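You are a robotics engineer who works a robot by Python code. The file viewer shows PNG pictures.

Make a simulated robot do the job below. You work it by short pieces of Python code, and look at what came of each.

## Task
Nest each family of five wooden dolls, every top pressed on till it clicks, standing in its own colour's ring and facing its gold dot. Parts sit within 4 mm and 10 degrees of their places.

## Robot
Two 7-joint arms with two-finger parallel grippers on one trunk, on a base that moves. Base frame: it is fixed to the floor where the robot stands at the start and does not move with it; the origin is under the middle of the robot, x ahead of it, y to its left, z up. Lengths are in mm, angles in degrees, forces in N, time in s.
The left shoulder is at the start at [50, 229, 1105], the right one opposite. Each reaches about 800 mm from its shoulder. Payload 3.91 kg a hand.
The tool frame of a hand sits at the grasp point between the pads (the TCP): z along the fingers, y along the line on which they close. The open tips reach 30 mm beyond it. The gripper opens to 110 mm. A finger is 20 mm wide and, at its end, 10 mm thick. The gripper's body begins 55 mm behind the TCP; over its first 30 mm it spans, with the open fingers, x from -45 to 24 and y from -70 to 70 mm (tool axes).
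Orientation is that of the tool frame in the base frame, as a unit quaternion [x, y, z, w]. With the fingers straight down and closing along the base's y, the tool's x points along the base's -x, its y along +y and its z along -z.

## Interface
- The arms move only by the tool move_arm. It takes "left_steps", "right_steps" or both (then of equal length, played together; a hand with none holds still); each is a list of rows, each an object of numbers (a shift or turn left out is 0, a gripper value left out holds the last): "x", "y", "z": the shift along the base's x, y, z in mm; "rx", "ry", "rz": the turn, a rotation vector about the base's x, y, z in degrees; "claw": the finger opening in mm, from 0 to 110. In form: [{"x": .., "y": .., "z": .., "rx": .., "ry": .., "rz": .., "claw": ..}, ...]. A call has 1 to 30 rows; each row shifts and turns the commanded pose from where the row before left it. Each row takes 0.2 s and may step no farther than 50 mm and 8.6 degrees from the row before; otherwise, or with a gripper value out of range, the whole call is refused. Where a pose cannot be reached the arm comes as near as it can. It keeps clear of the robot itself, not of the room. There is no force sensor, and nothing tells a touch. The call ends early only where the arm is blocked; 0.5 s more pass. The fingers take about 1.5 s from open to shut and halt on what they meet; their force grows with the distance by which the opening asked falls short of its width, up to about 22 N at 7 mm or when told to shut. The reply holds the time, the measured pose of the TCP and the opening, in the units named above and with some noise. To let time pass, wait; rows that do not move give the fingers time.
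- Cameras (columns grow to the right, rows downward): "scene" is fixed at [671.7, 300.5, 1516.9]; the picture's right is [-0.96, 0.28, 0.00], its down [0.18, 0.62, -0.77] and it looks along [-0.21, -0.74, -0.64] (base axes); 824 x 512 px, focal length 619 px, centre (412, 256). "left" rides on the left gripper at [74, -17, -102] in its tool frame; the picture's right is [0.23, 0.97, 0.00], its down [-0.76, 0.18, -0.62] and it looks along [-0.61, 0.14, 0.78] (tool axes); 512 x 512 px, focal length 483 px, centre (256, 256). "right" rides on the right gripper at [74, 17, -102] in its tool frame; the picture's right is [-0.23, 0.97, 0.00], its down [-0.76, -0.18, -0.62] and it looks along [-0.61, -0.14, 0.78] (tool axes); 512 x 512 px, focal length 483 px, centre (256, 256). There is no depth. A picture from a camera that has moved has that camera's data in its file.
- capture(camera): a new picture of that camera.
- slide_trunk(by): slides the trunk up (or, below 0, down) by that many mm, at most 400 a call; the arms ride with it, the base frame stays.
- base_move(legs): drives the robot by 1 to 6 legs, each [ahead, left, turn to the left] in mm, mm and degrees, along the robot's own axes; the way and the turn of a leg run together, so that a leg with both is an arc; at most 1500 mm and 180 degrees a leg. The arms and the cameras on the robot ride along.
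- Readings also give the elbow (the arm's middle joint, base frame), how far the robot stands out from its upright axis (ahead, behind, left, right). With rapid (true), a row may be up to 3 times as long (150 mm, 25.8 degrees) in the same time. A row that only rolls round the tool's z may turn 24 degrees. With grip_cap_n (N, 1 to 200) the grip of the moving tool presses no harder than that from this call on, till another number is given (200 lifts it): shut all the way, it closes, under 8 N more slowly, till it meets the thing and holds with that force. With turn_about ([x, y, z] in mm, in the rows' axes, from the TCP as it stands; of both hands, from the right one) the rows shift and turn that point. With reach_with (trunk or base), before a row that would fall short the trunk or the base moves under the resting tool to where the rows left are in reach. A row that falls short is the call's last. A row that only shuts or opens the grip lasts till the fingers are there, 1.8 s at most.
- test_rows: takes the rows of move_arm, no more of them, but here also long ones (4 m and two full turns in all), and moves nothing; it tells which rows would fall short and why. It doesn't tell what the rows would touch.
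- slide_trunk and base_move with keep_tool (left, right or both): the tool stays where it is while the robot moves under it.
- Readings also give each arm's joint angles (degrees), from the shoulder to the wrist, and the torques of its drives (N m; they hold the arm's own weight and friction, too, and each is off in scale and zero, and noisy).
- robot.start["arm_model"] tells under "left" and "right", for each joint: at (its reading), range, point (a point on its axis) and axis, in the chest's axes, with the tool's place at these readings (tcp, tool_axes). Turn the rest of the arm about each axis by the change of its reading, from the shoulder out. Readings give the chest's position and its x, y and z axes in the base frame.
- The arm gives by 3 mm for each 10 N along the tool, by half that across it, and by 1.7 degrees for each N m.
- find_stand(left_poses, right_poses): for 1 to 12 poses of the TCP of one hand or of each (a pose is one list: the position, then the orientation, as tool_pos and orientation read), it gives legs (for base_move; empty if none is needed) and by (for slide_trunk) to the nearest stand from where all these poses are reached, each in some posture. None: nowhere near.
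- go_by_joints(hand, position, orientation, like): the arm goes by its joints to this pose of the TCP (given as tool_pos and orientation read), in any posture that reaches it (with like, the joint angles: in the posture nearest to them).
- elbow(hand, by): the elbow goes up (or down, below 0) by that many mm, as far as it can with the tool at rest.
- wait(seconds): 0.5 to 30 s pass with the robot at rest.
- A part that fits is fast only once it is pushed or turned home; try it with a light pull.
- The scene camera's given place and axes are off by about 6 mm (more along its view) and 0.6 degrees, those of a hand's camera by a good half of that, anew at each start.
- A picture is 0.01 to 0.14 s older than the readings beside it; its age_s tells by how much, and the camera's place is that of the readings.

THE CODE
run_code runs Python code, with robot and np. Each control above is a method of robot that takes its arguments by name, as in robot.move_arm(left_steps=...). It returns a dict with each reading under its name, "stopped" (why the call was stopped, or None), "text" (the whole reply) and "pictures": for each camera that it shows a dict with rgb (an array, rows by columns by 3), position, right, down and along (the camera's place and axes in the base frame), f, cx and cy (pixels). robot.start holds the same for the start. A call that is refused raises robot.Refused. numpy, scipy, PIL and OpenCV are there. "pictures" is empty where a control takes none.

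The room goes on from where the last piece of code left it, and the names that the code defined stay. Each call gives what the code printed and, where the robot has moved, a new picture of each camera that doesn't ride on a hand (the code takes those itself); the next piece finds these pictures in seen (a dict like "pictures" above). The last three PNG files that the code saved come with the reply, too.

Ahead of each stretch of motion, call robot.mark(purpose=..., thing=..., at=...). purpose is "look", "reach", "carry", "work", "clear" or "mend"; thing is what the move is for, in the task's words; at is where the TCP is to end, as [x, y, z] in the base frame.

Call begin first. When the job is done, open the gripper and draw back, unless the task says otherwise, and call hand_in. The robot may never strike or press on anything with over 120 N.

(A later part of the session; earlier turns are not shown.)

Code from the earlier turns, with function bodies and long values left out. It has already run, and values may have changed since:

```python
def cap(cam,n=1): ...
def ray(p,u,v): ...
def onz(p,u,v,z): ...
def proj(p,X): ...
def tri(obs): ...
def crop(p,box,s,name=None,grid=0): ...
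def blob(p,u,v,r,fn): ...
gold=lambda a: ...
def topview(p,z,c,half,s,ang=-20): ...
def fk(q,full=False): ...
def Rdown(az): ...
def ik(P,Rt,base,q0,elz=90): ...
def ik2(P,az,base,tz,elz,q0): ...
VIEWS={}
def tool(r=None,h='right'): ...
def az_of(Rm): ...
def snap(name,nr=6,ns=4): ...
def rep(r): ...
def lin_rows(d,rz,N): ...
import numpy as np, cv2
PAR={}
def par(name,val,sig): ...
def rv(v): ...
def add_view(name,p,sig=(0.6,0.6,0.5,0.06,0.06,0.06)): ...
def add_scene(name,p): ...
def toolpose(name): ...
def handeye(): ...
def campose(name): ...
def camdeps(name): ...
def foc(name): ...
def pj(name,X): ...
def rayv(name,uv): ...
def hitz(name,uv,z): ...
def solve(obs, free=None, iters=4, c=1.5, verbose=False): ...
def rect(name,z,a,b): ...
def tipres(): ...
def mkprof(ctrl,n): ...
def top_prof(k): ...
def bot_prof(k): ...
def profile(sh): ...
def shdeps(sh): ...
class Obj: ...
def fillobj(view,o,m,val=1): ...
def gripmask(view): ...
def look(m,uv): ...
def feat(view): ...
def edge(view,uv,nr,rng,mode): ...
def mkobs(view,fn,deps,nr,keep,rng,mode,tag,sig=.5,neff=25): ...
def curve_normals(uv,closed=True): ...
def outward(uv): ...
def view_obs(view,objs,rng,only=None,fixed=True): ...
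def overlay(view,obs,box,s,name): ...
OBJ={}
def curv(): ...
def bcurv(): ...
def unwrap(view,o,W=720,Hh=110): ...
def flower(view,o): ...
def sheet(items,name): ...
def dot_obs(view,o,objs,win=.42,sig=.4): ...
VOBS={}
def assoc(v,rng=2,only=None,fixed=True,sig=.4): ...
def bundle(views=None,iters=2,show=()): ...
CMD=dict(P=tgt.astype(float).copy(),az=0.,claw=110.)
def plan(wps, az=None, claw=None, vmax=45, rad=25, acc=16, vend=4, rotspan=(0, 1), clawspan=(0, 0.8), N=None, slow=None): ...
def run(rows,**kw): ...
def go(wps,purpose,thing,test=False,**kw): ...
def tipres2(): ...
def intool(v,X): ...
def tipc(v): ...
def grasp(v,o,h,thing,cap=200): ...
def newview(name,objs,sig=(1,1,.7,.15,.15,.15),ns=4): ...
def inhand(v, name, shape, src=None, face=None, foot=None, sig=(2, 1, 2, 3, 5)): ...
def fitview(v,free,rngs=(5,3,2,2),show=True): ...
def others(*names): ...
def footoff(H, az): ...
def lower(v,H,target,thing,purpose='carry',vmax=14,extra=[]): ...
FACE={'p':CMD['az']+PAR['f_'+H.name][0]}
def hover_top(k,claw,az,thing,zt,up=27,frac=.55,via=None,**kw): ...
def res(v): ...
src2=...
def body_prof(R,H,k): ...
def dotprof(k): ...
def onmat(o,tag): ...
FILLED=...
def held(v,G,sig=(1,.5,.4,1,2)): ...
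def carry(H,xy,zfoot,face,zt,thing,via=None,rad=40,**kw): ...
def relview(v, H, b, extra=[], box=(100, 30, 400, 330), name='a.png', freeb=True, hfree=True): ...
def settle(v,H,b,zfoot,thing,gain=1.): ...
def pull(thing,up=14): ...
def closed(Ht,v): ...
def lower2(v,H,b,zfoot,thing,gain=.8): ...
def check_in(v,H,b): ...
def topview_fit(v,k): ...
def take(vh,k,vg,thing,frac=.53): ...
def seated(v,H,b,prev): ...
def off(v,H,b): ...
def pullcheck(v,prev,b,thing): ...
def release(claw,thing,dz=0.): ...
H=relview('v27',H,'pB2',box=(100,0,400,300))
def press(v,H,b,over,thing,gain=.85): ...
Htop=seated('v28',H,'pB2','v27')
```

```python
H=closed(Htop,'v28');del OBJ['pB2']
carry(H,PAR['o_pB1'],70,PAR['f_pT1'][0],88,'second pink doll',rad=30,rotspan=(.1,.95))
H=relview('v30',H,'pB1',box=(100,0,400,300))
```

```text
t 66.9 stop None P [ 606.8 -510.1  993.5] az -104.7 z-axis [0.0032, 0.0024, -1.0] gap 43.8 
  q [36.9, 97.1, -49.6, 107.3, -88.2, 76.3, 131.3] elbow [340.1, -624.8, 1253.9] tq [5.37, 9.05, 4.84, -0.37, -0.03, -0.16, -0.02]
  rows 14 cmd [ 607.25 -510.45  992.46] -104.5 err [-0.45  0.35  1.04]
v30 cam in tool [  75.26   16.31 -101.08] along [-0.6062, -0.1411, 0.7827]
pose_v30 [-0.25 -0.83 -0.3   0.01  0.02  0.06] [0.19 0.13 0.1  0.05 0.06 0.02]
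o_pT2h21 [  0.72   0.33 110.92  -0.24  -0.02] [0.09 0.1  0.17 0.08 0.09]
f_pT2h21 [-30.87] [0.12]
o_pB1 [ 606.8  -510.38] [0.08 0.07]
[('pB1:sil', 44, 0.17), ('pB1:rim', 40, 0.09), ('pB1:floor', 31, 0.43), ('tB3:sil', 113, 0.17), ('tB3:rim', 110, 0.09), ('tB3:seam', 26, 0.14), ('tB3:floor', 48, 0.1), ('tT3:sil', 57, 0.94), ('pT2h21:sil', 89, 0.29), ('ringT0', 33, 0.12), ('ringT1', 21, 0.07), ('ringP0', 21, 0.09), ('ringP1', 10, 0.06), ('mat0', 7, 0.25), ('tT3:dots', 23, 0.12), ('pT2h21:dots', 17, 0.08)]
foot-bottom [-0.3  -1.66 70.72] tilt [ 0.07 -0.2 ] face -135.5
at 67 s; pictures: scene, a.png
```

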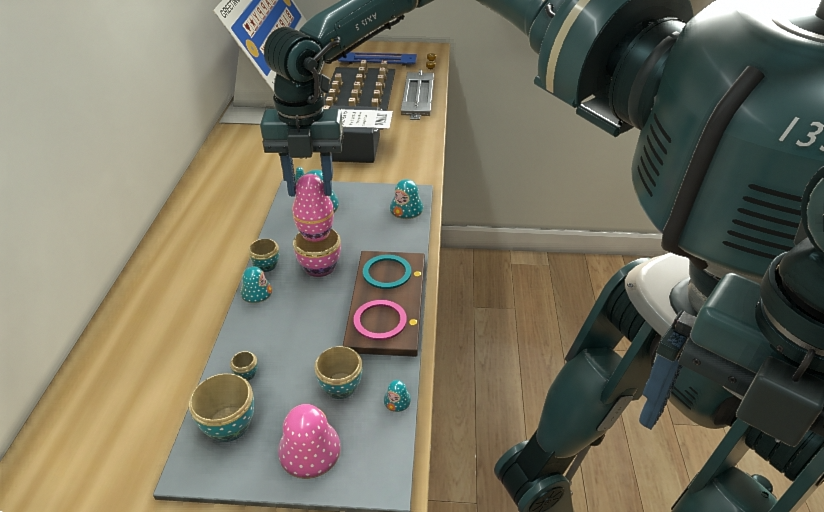

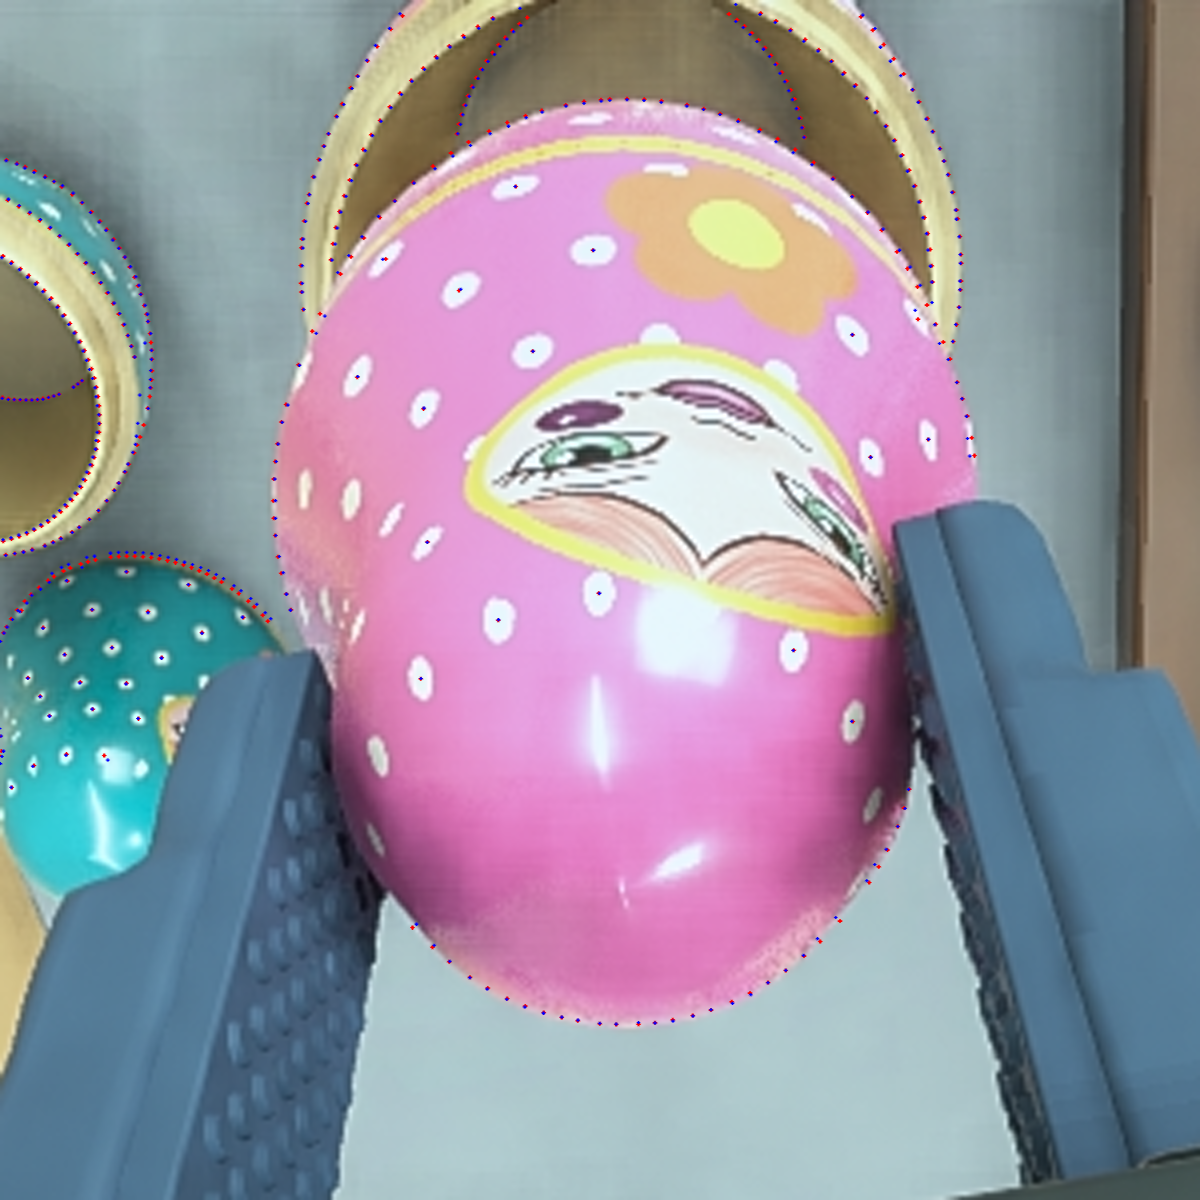

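```python
lower2('v30',H,'pB1',4.4,'second pink doll')
check_in('v31',H,'pB1')
crop(VIEWS['v31'],(0,0,512,360),3,'a.png')
```

```text
shift [  0.24   1.33 -66.32]
t 68.5 stop None P [ 606.3 -509.8  926.3] az -104.4 z-axis [0.0032, 0.0025, -1.0] gap 43.8 
  q [31.9, 92.7, -54.4, 104.2, -93.4, 67.5, 132.0] elbow [351.4, -621.2, 1231.2] tq [6.55, 10.17, 4.17, 0.43, -0.03, -0.25, 0.05]
  rows 6 cmd [ 607.5  -509.12  926.14] -104.5 err [-1.2  -0.68  0.16]
v31 cam in tool [  75.66   17.85 -100.18] along [-0.6054, -0.1435, 0.783]
foot-bottom [-1.03 -1.48  3.77]
at 68 s; pictures: scene, a.png
```

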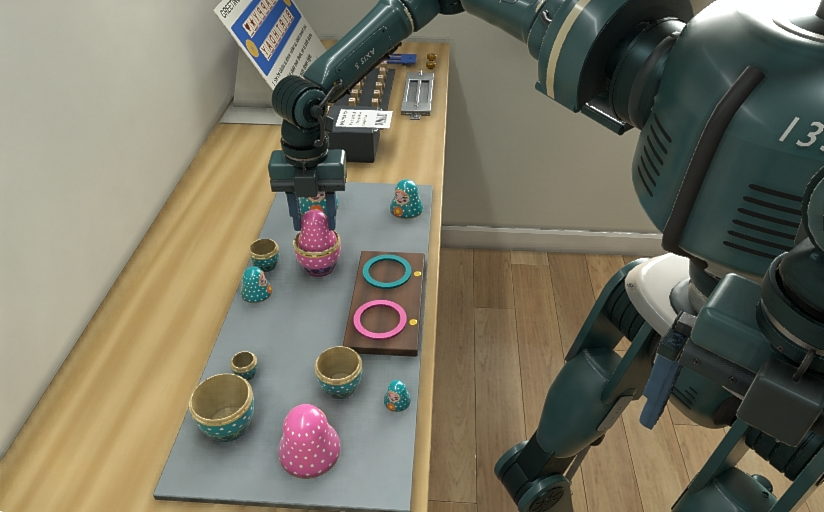

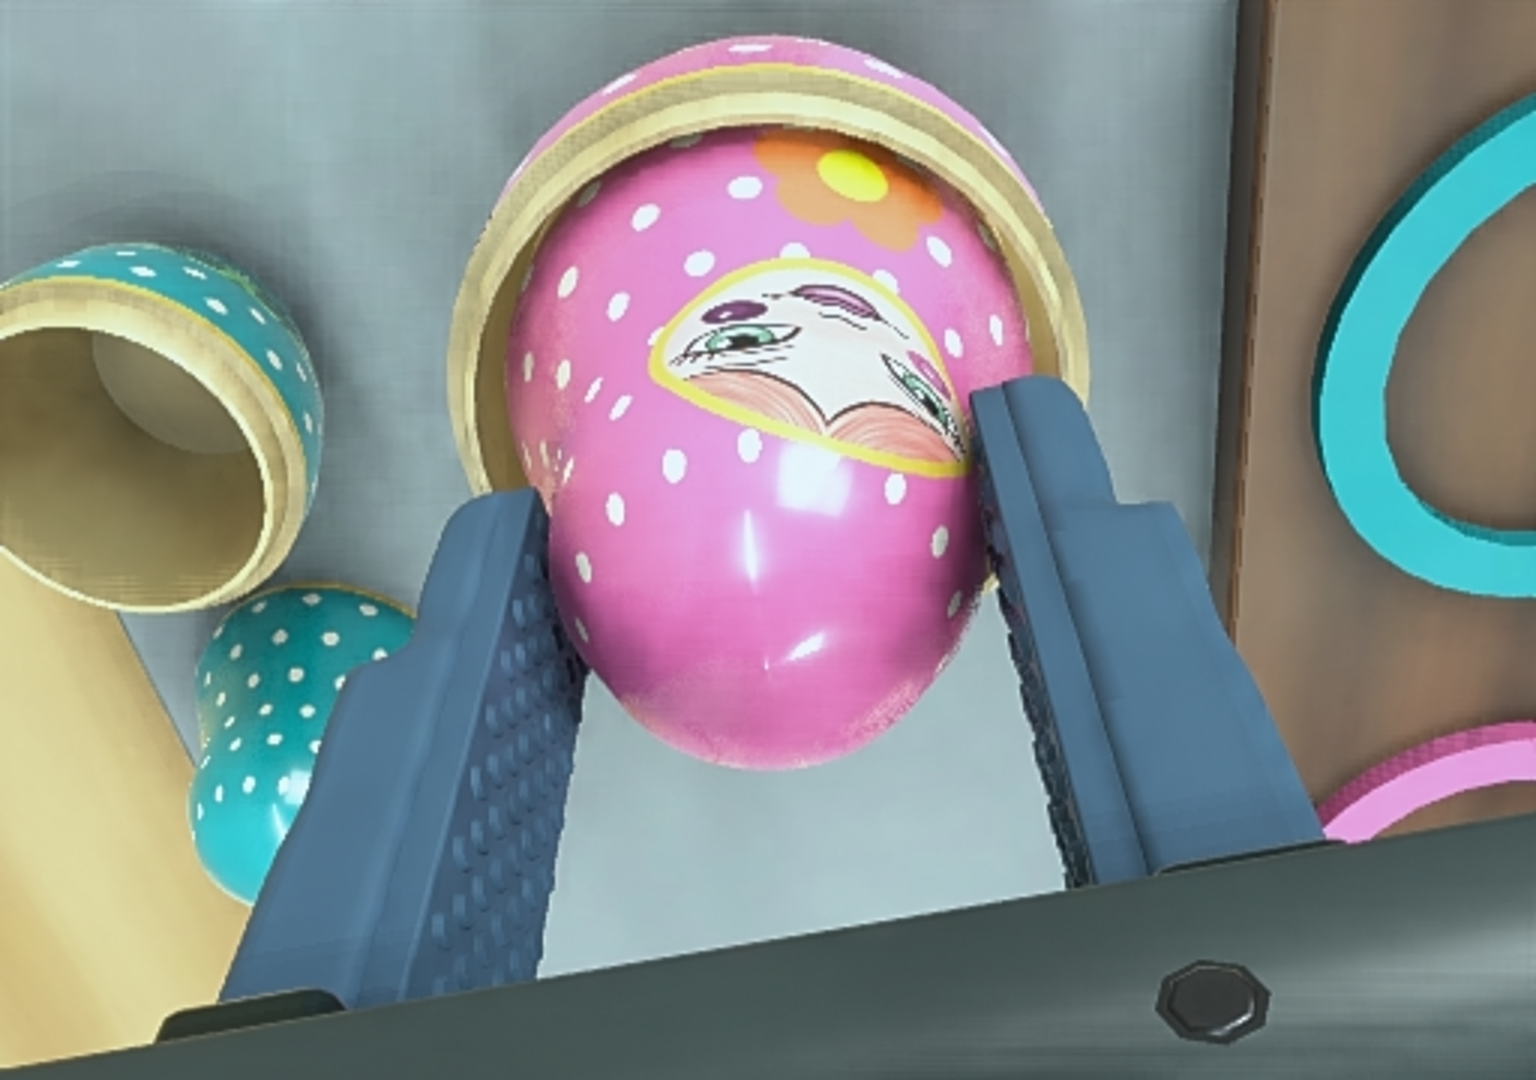

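```python
FACE['p']=CMD['az']+PAR['f_'+H.name][0]
release(58,'second pink doll')
hover_top('pT1',72,-28,'top of the largest pink doll',988,slow=(12,9))
topview_fit('v32','pT1')
```

```text
t 69.0 stop None P [ 606.3 -509.9  926.2] az -104.4 z-axis [0.0032, 0.0025, -1.0] gap 58.0 
  q [31.9, 92.7, -54.4, 104.3, -93.5, 67.5, 132.1] elbow [351.4, -621.2, 1231.2] tq [6.34, 9.38, 4.34, 0.06, 0.04, -0.02, -0.01]
  rows 1 cmd [ 607.5  -509.12  926.14] -104.5 err [-1.2  -0.78  0.06]
t 72.5 stop None P [ 676.4 -164.   928.3] az -28.1 z-axis [-0.0029, 0.0049, -1.0] gap 71.8 
  q [60.3, 35.7, -67.1, 91.3, -113.4, 94.5, 92.3] elbow [528.3, -427.9, 1100.9] tq [15.65, 2.15, 4.4, 2.6, -0.02, -0.16, 0.01]
  rows 16 cmd [ 676.61 -161.16  928.2 ] -28.0 err [-0.21 -2.84  0.1 ]
v32 cam in tool [  73.52   16.61 -101.61] along [-0.608, -0.1417, 0.7811]
pose_v32 [-1.09 -0.63 -0.3  -0.11  0.11  0.09] [0.18 0.12 0.13 0.05 0.05 0.07]
o_pT1 [ 676.46 -161.26] [0.13 0.08]
f_pT1 [-135.26] [0.12]
[('tB2:sil', 48, 0.34), ('tB2:rim', 45, 0.08), ('tB2:seam', 22, 0.13), ('pT1:sil', 103, 0.43), ('mat1', 11, 0.04), ('mat2', 38, 0.1), ('pT1:dots', 29, 0.15)]
flower (np.float64(-132.4), 17, np.float64(1.0))
at 73 s; pictures: scene, a.png
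```

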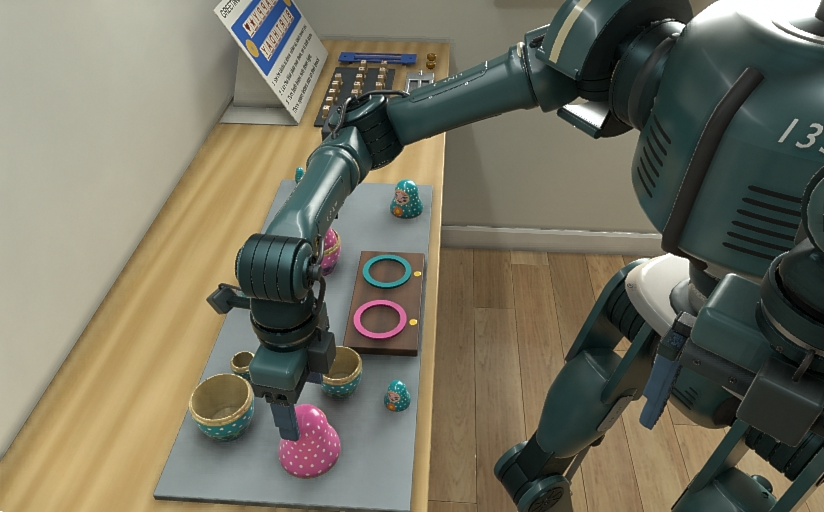

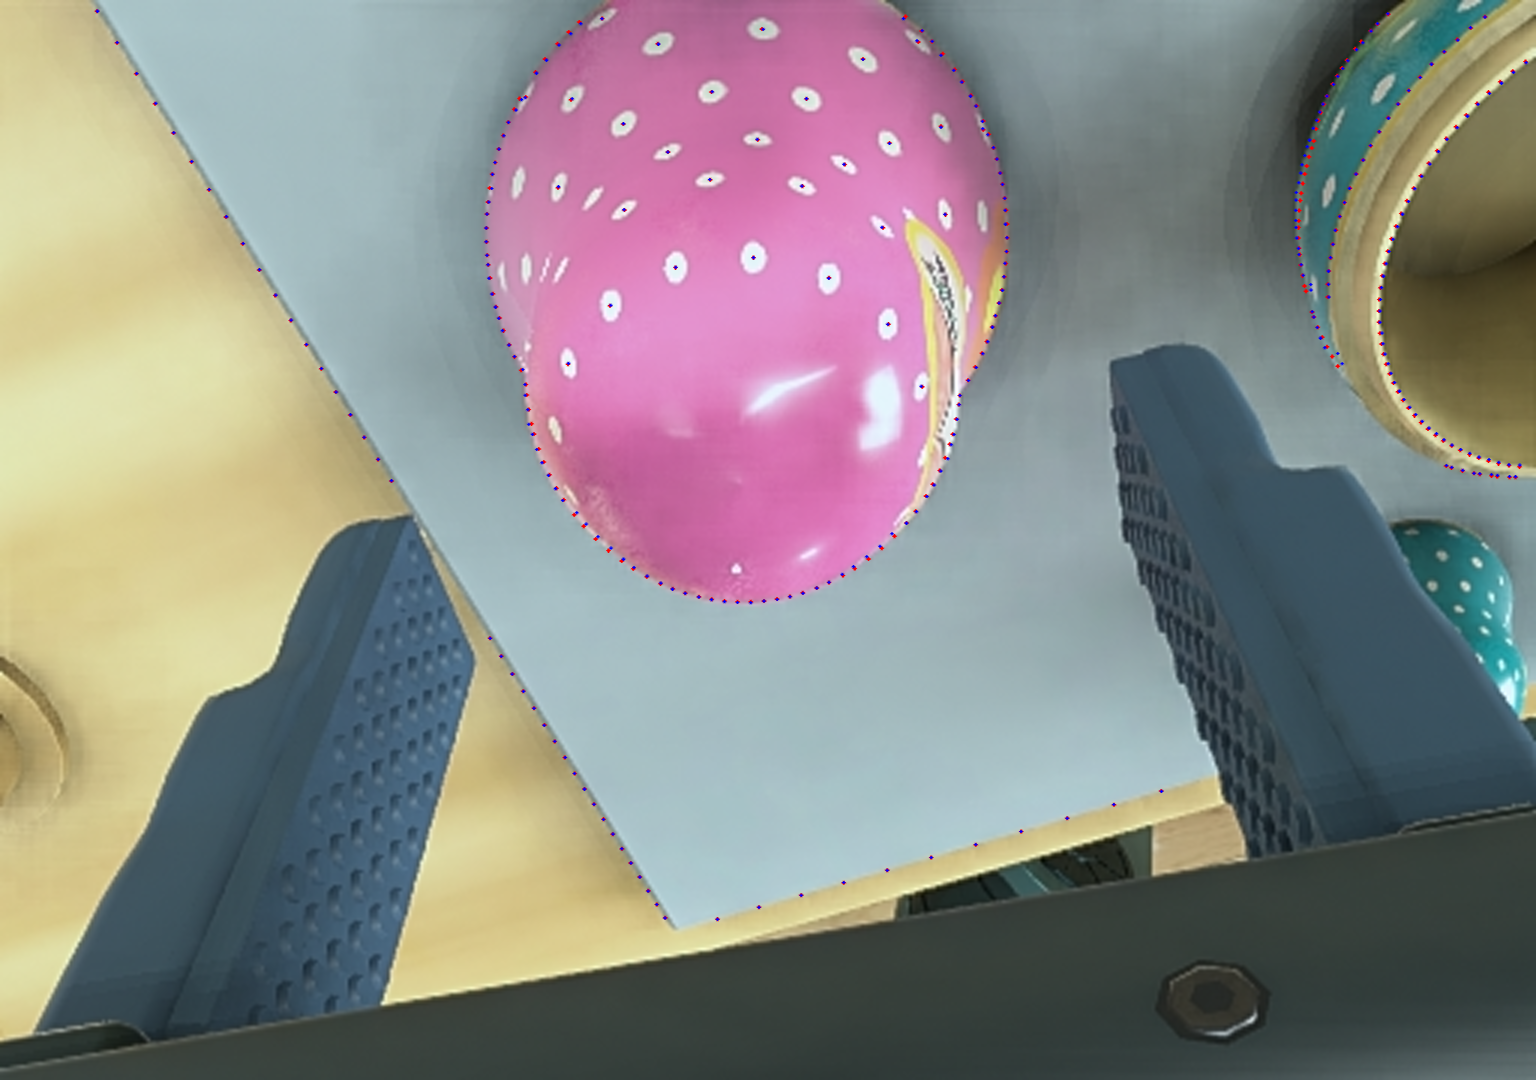

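```python
def lagc(v):
    e=toolpose(v)[0]-CMD['P']-[0,-.7,0];e[2]*=.5;return .6*e
def grasp(v,o,h,thing,cap=200):
    d=o.pose(v)[0]+[0,0,h]-tipc(v)+lagc(v);print('shift',d);tg=CMD['P']+d
    rows=plan([CMD['P']+[d[0],d[1],d[2]*.4],tg],vmax=16,rad=6,acc=8,vend=3)+[dict(x=0.),dict(claw=0.)]
    robot.mark(purpose='reach',thing=thing,at=tg.tolist());return run(rows,grip_cap_n=cap)
H=take('v32','pT1','v33','top of the largest pink doll',frac=.55)
```

```text
he [-0.31  0.27 -4.78 -0.06 -0.13  0.18] [0.19 0.14 0.23 0.03 0.04 0.04]
zm [811.01] [0.23]
T1 [38.71 77.49] [0.06 0.72]
o_pT1 [ 676.73 -161.04] [0.3  0.28]
shift [  0.76   1.61 -44.46]
t 74.9 stop None P [ 677.4 -160.4  882.7] az -28.1 z-axis [-0.001, 0.0044, -1.0] gap 54.0 
  q [57.0, 34.2, -69.2, 87.3, -116.7, 89.3, 90.8] elbow [525.1, -421.6, 1085.8] tq [15.44, 1.85, 4.16, 2.67, 0.04, -0.04, -0.02]
  rows 7 cmd [ 677.37 -159.55  883.75] -28.0 err [ 0.03 -0.85 -1.05]
v33 cam in tool [  73.09   18.58 -103.68] along [-0.6051, -0.1416, 0.7835]
T1 [38.73 77.42] [0.06 0.66]
o_pT1g [ 676.41 -161.45] [0.32 0.28]
pose_v33 [-0.13 -0.74  0.12 -0.03 -0.02  0.05] [0.35 0.29 0.19 0.06 0.05 0.07]
[('tB2:sil', 56, 0.43), ('tB2:seam', 11, 0.07), ('tT4:sil', 16, 0.06), ('pT1g:sil', 79, 0.25), ('mat2', 21, 0.04), ('tT4:dots', 4, 0.19), ('pT1g:dots', 30, 0.14)]
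foot in tool [-0.19  0.14 72.57]
at 75 s; pictures: scene, a.png
```

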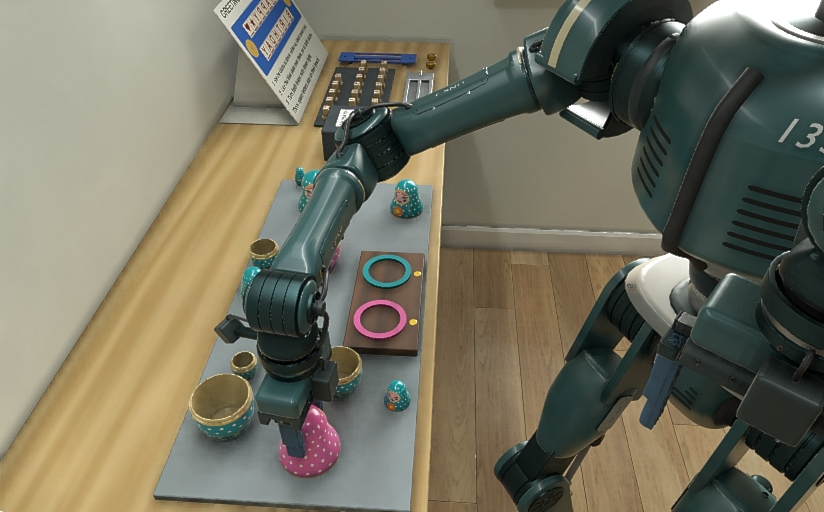

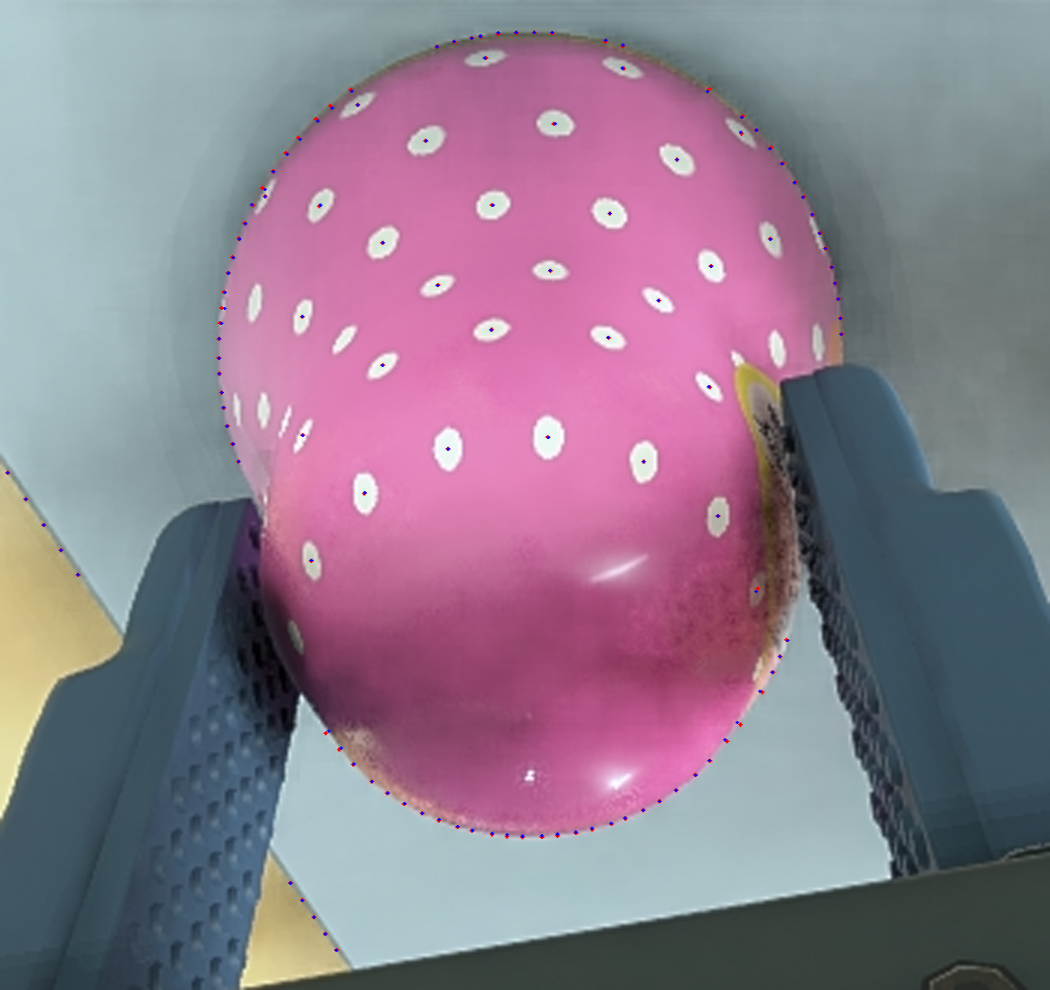

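```python
carry(H,PAR['o_pB1'],68,FACE['p'],148,'top of the largest pink doll',rad=40)
H=relview('v34',H,'pB1',box=(0,0,512,340))
overlay('v34',VOBS['v34'],(0,0,512,360),3,'a.png');crop(VIEWS['v34']['scene'],(270,190,370,290),8,'b.png')
```

```text
t 78.8 stop None P [ 607.7 -511.9  953.3] az -27.9 z-axis [-0.0024, -0.0015, -1.0] gap 54.0 
  q [53.1, 93.7, -70.6, 105.5, -92.6, 72.7, 55.1] elbow [344.7, -625.3, 1233.4] tq [6.15, 7.53, 4.52, 0.29, 0.0, -0.2, 0.01]
  rows 17 cmd [ 607.03 -510.43  951.58] -28.0 err [ 0.67 -1.47  1.72]
v34 cam in tool [  73.61   16.86 -100.27] along [-0.6061, -0.1432, 0.7823]
pose_v34 [-0.15 -0.18 -0.14  0.04 -0.02  0.  ] [0.42 0.32 0.38 0.1  0.12 0.11]
o_pT1h23 [-0.11  0.19 72.43 -0.23  0.09] [0.06 0.06 0.13 0.06 0.08]
f_pT1h23 [-107.36] [0.09]
o_pB1 [ 607.05 -510.51] [0.31 0.26]
[('pB1:sil', 21, 0.32), ('pT1h23:sil', 82, 0.35), ('ringT0', 7, 0.1), ('ringT1', 20, 0.05), ('ringP0', 6, 0.1), ('board2', 8, 0.04), ('pT1h23:dots', 30, 0.16)]
foot-bottom [ 0.14 -1.5  68.85] tilt [0.13 0.28] face -135.3
at 79 s; pictures: scene, a.png, b.png
```

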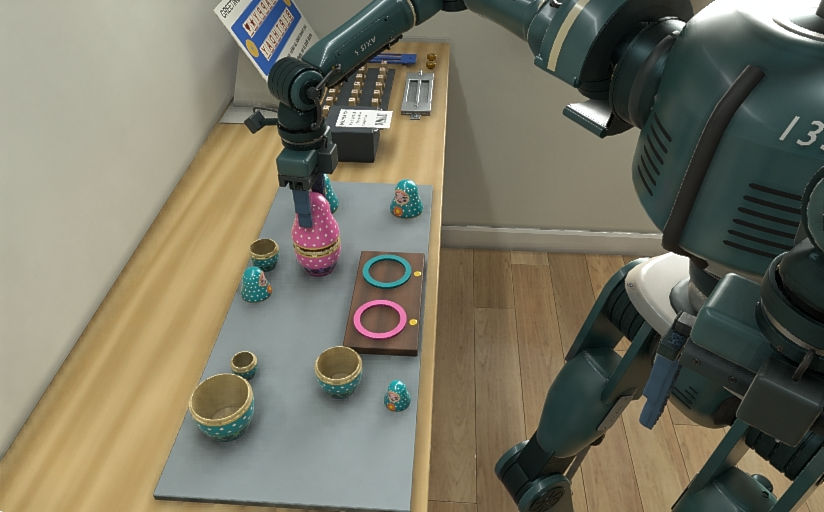

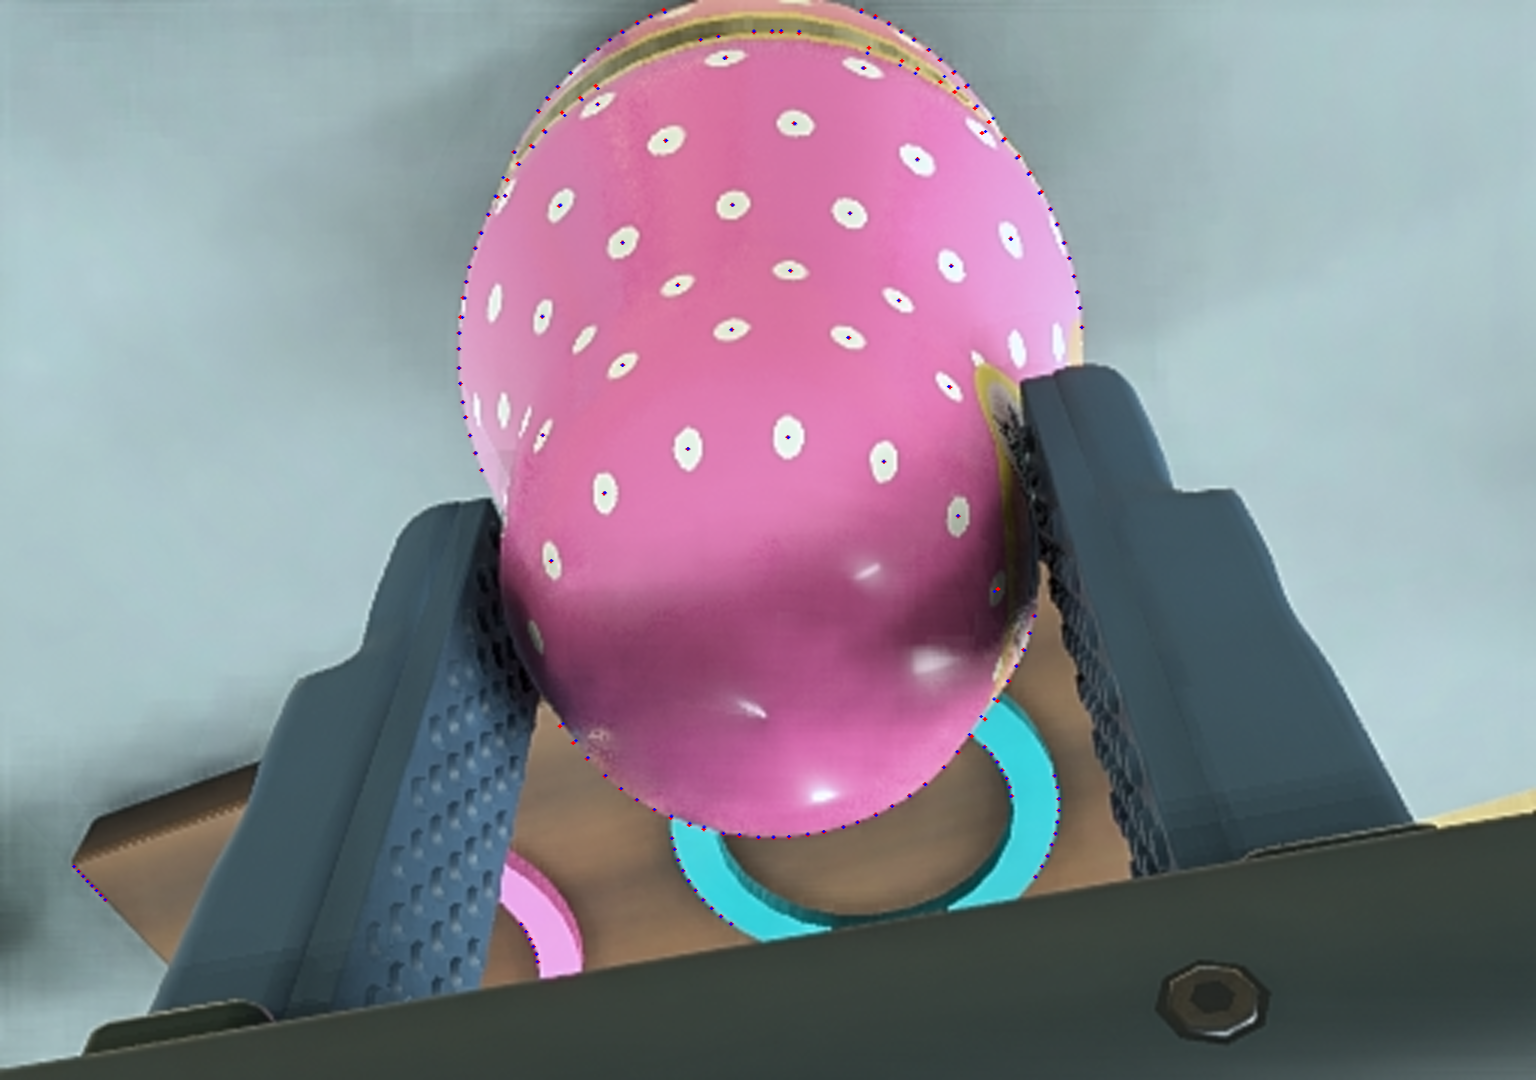

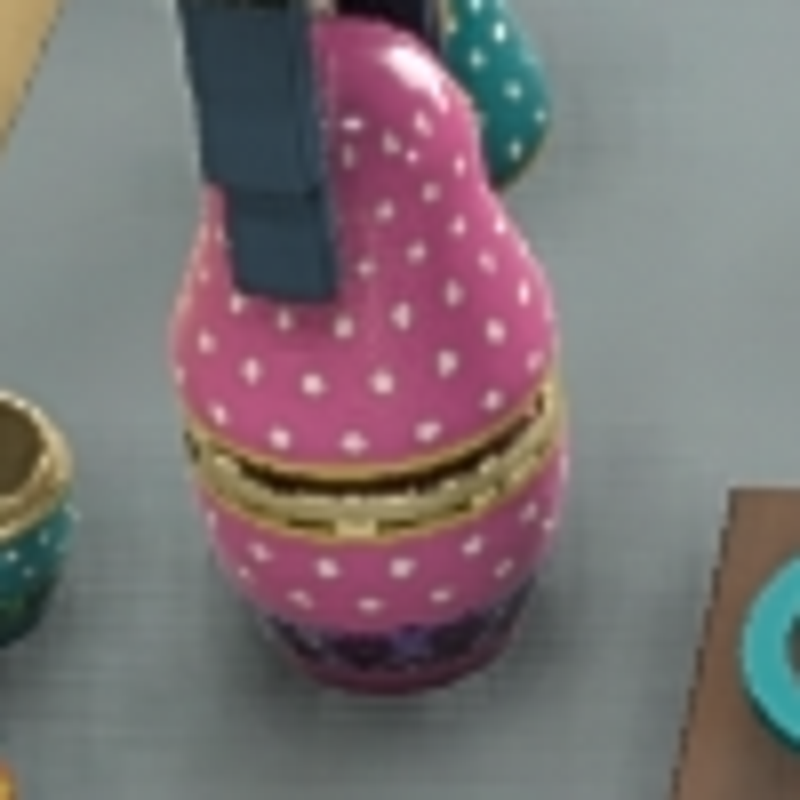

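```python
src2=src2.replace("np.linalg.norm(v,axis=1)>.25","np.linalg.norm(v,axis=1)>.15");keep=FILLED;exec(src2);FILLED=keep
def settle(v,H,b,zfoot,thing):
    d=OBJ[b].pose()[0]+[0,0,zfoot]-H.pose(v)[0]+lagc(v);print('shift',d);tg=CMD['P']+d
    rows=[dict(x=d[0]*.7,y=d[1]*.7,z=d[2]*.55),dict(x=d[0]*.3,y=d[1]*.3,z=d[2]*.45)]
    robot.mark(purpose='carry',thing=thing,at=tg.tolist());return run([{k:float(x) for k,x in w.items()} for w in rows])
settle('v34',H,'pB1',63,'top of the largest pink doll')
H=relview('v35',H,'pB1');overlay('v35',VOBS['v35'],(120,0,400,140),5,'a.png');crop(VIEWS['v35']['scene'],(270,190,370,290),8,'b.png')
```

```text
shift [ 0.14  1.07 -5.64]
t 79.5 stop None P [ 608.1 -509.6  947.8] az -28.0 z-axis [-0.0024, -0.0015, -1.0] gap 54.0 
  q [52.7, 93.2, -70.9, 105.3, -93.1, 72.1, 55.5] elbow [346.7, -625.0, 1231.3] tq [5.73, 6.99, 4.55, 0.0, -0.04, -0.12, 0.04]
  rows 2 cmd [ 607.17 -509.36  945.94] -28.0 err [ 0.93 -0.24  1.86]
v35 cam in tool [  73.1    18.7  -101.86] along [-0.6037, -0.1437, 0.7841]
pose_v35 [ 0.52 -0.47 -0.24  0.08  0.04  0.03] [0.38 0.31 0.32 0.09 0.1  0.12]
o_pT1h24 [-0.17  0.14 72.4  -0.2   0.02] [0.06 0.06 0.13 0.06 0.08]
f_pT1h24 [-107.42] [0.09]
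o_pB1 [ 606.99 -510.68] [0.28 0.26]
[('pB1:sil', 24, 0.48), ('pB1:seam', 18, 0.14), ('pT1h24:sil', 89, 0.41), ('ringT0', 9, 0.14), ('ringT1', 18, 0.06), ('ringP0', 5, 0.06), ('board2', 7, 0.02), ('pT1h24:dots', 30, 0.13)]
foot-bottom [ 0.78  0.04 63.97] tilt [0.14 0.2 ] face -135.4
at 80 s; pictures: scene, a.png, b.png
```

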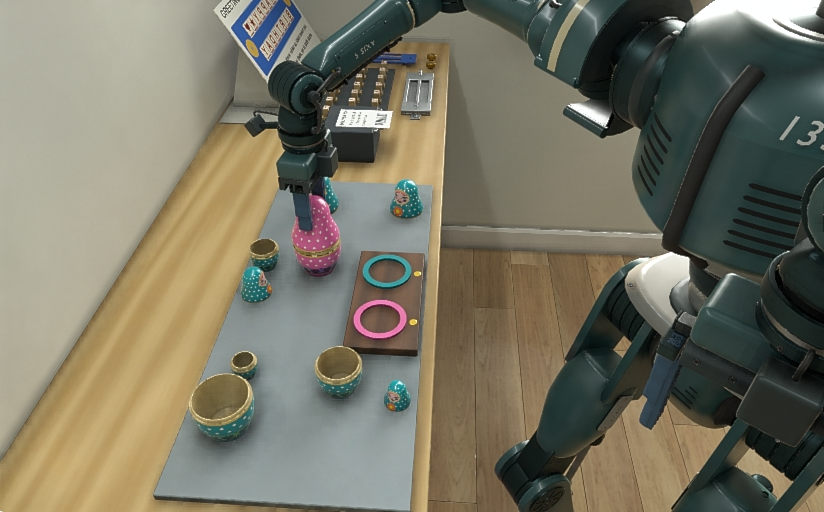

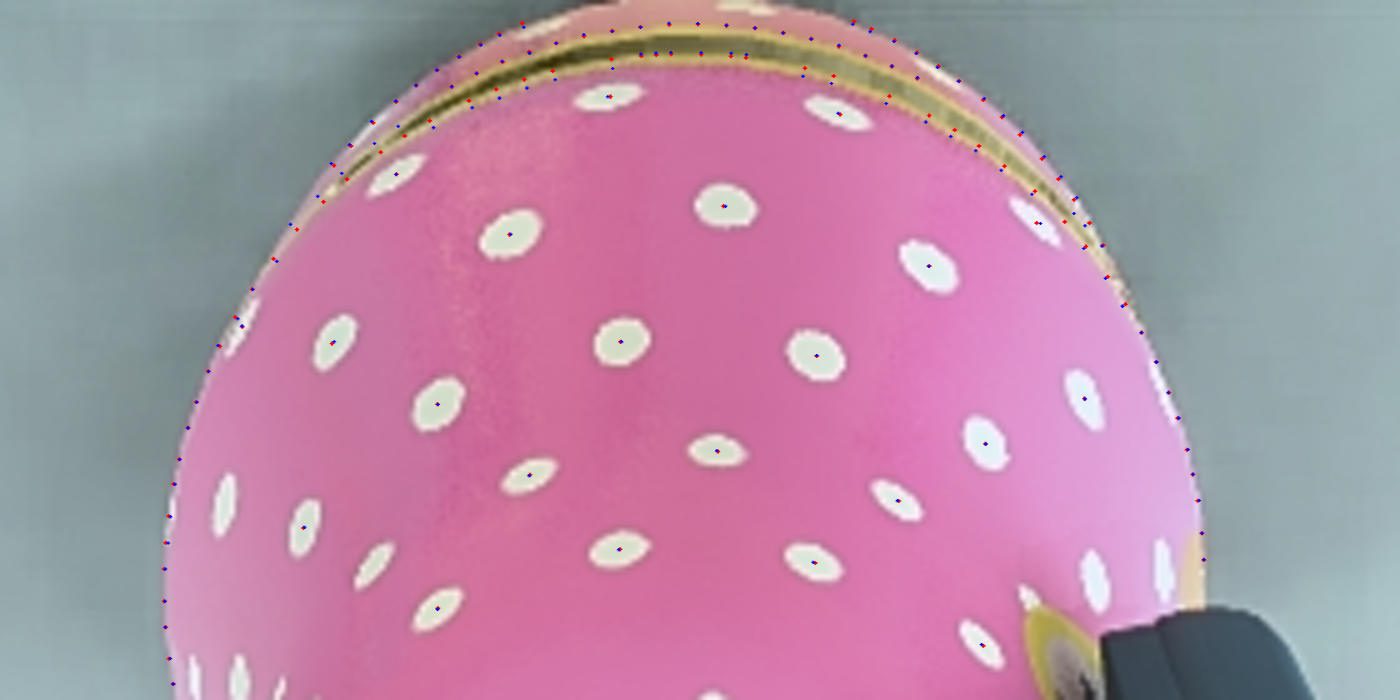

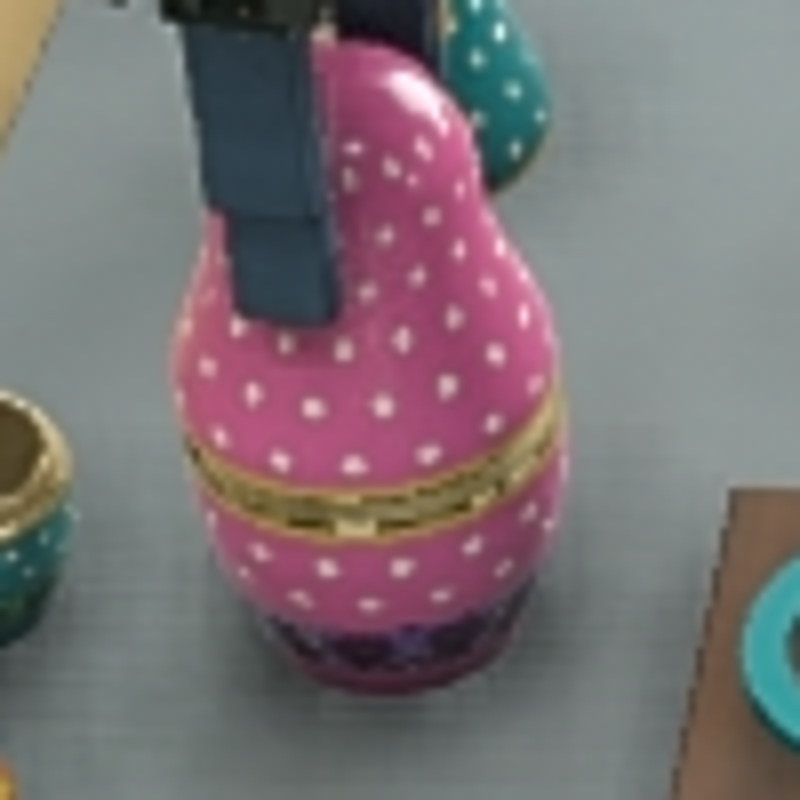

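```python
press('v35',H,'pB1',5.5,'top of the largest pink doll',gain=.65);Htop=seated('v36',H,'pB1','v35')
```

```text
shift [ -0.51  -0.03 -13.74]
t 80.8 stop None P [ 606.4 -510.5  939.3] az -28.0 z-axis [0.0034, -0.0029, -1.0] gap 54.0 
  q [51.7, 92.7, -71.5, 104.6, -93.7, 70.4, 55.4] elbow [348.1, -624.6, 1229.2] tq [0.84, 4.23, 1.46, -0.37, -0.11, -0.55, 0.05]
  rows 6 cmd [ 606.67 -509.39  932.2 ] -28.0 err [-0.27 -1.11  7.1 ]
v36 cam in tool [  74.45   18.26 -101.36] along [-0.606, -0.1423, 0.7826]
in hand [-0.79  0.1  72.72 -0.2  -0.69] foot-bottom [ 0.17 -0.04 55.18] seat 55.73453594895831 tilt [ 0.44 -0.01] face -135.5
at 81 s; pictures: scene, a.png, b.png
```

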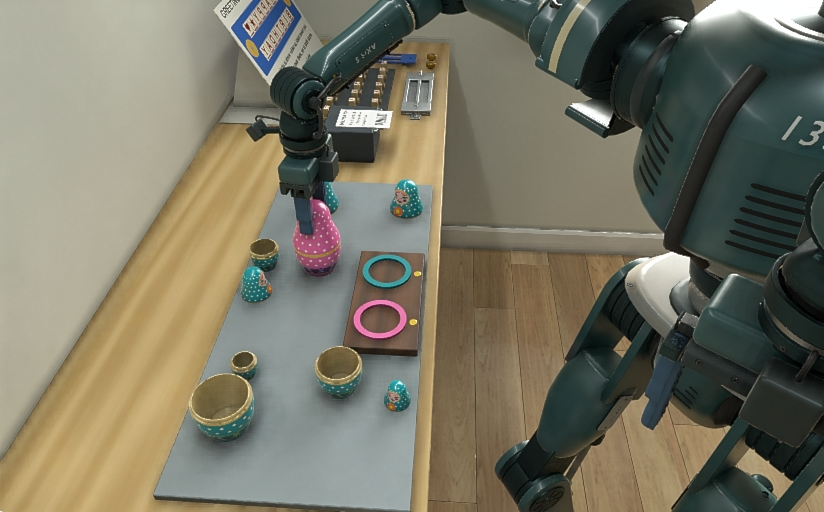

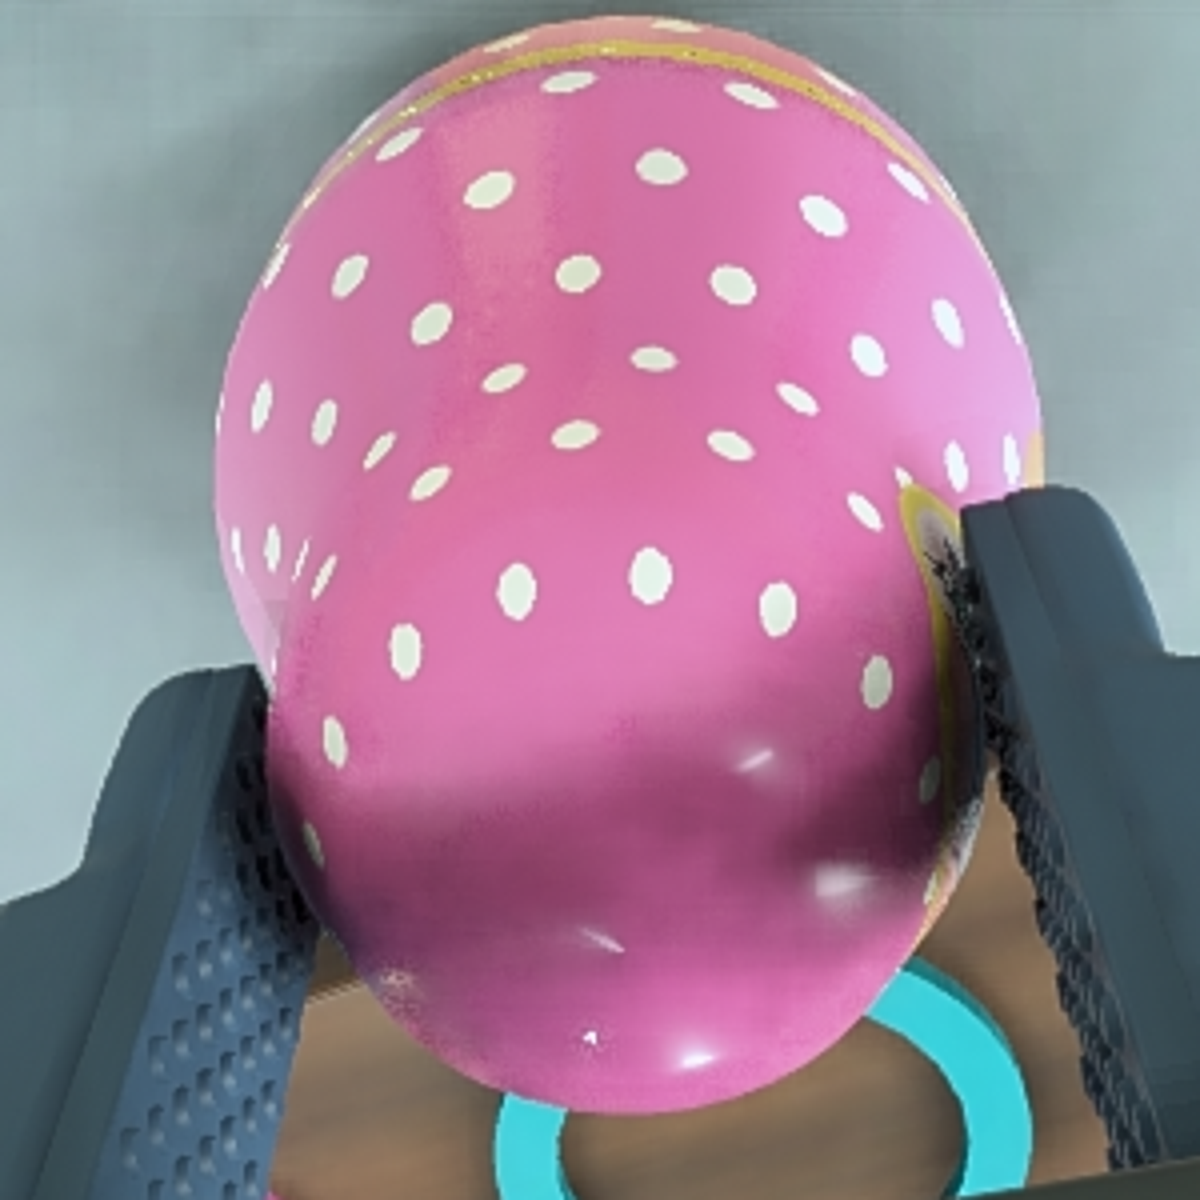

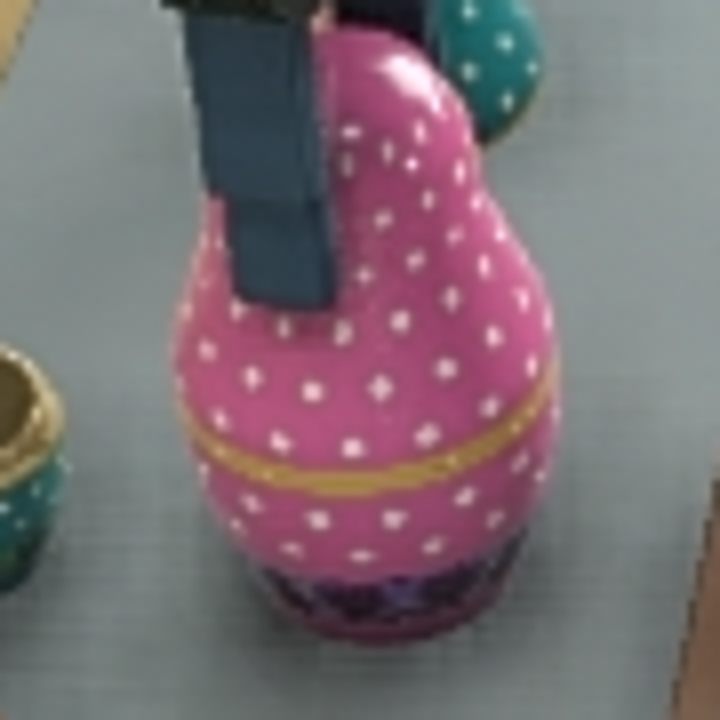

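```python
pullcheck('v37','v36','pB1','largest pink doll')
```

```text
t 81.8 stop None P [ 607.8 -511.   946.9] az -28.0 z-axis [0.0015, -0.0024, -1.0] gap 54.0 
  q [52.2, 93.6, -70.6, 105.5, -92.9, 71.7, 55.3] elbow [344.2, -620.8, 1232.2] tq [6.84, 7.73, 4.68, -0.22, 0.07, 0.03, -0.03]
  rows 3 cmd [ 606.67 -509.39  947.2 ] -28.0 err [ 1.13 -1.61 -0.3 ]
v37 cam in tool [  73.04   18.17 -102.9 ] along [-0.6079, -0.1427, 0.7811]
at 82 s; pictures: scene, a.png, b.png
```

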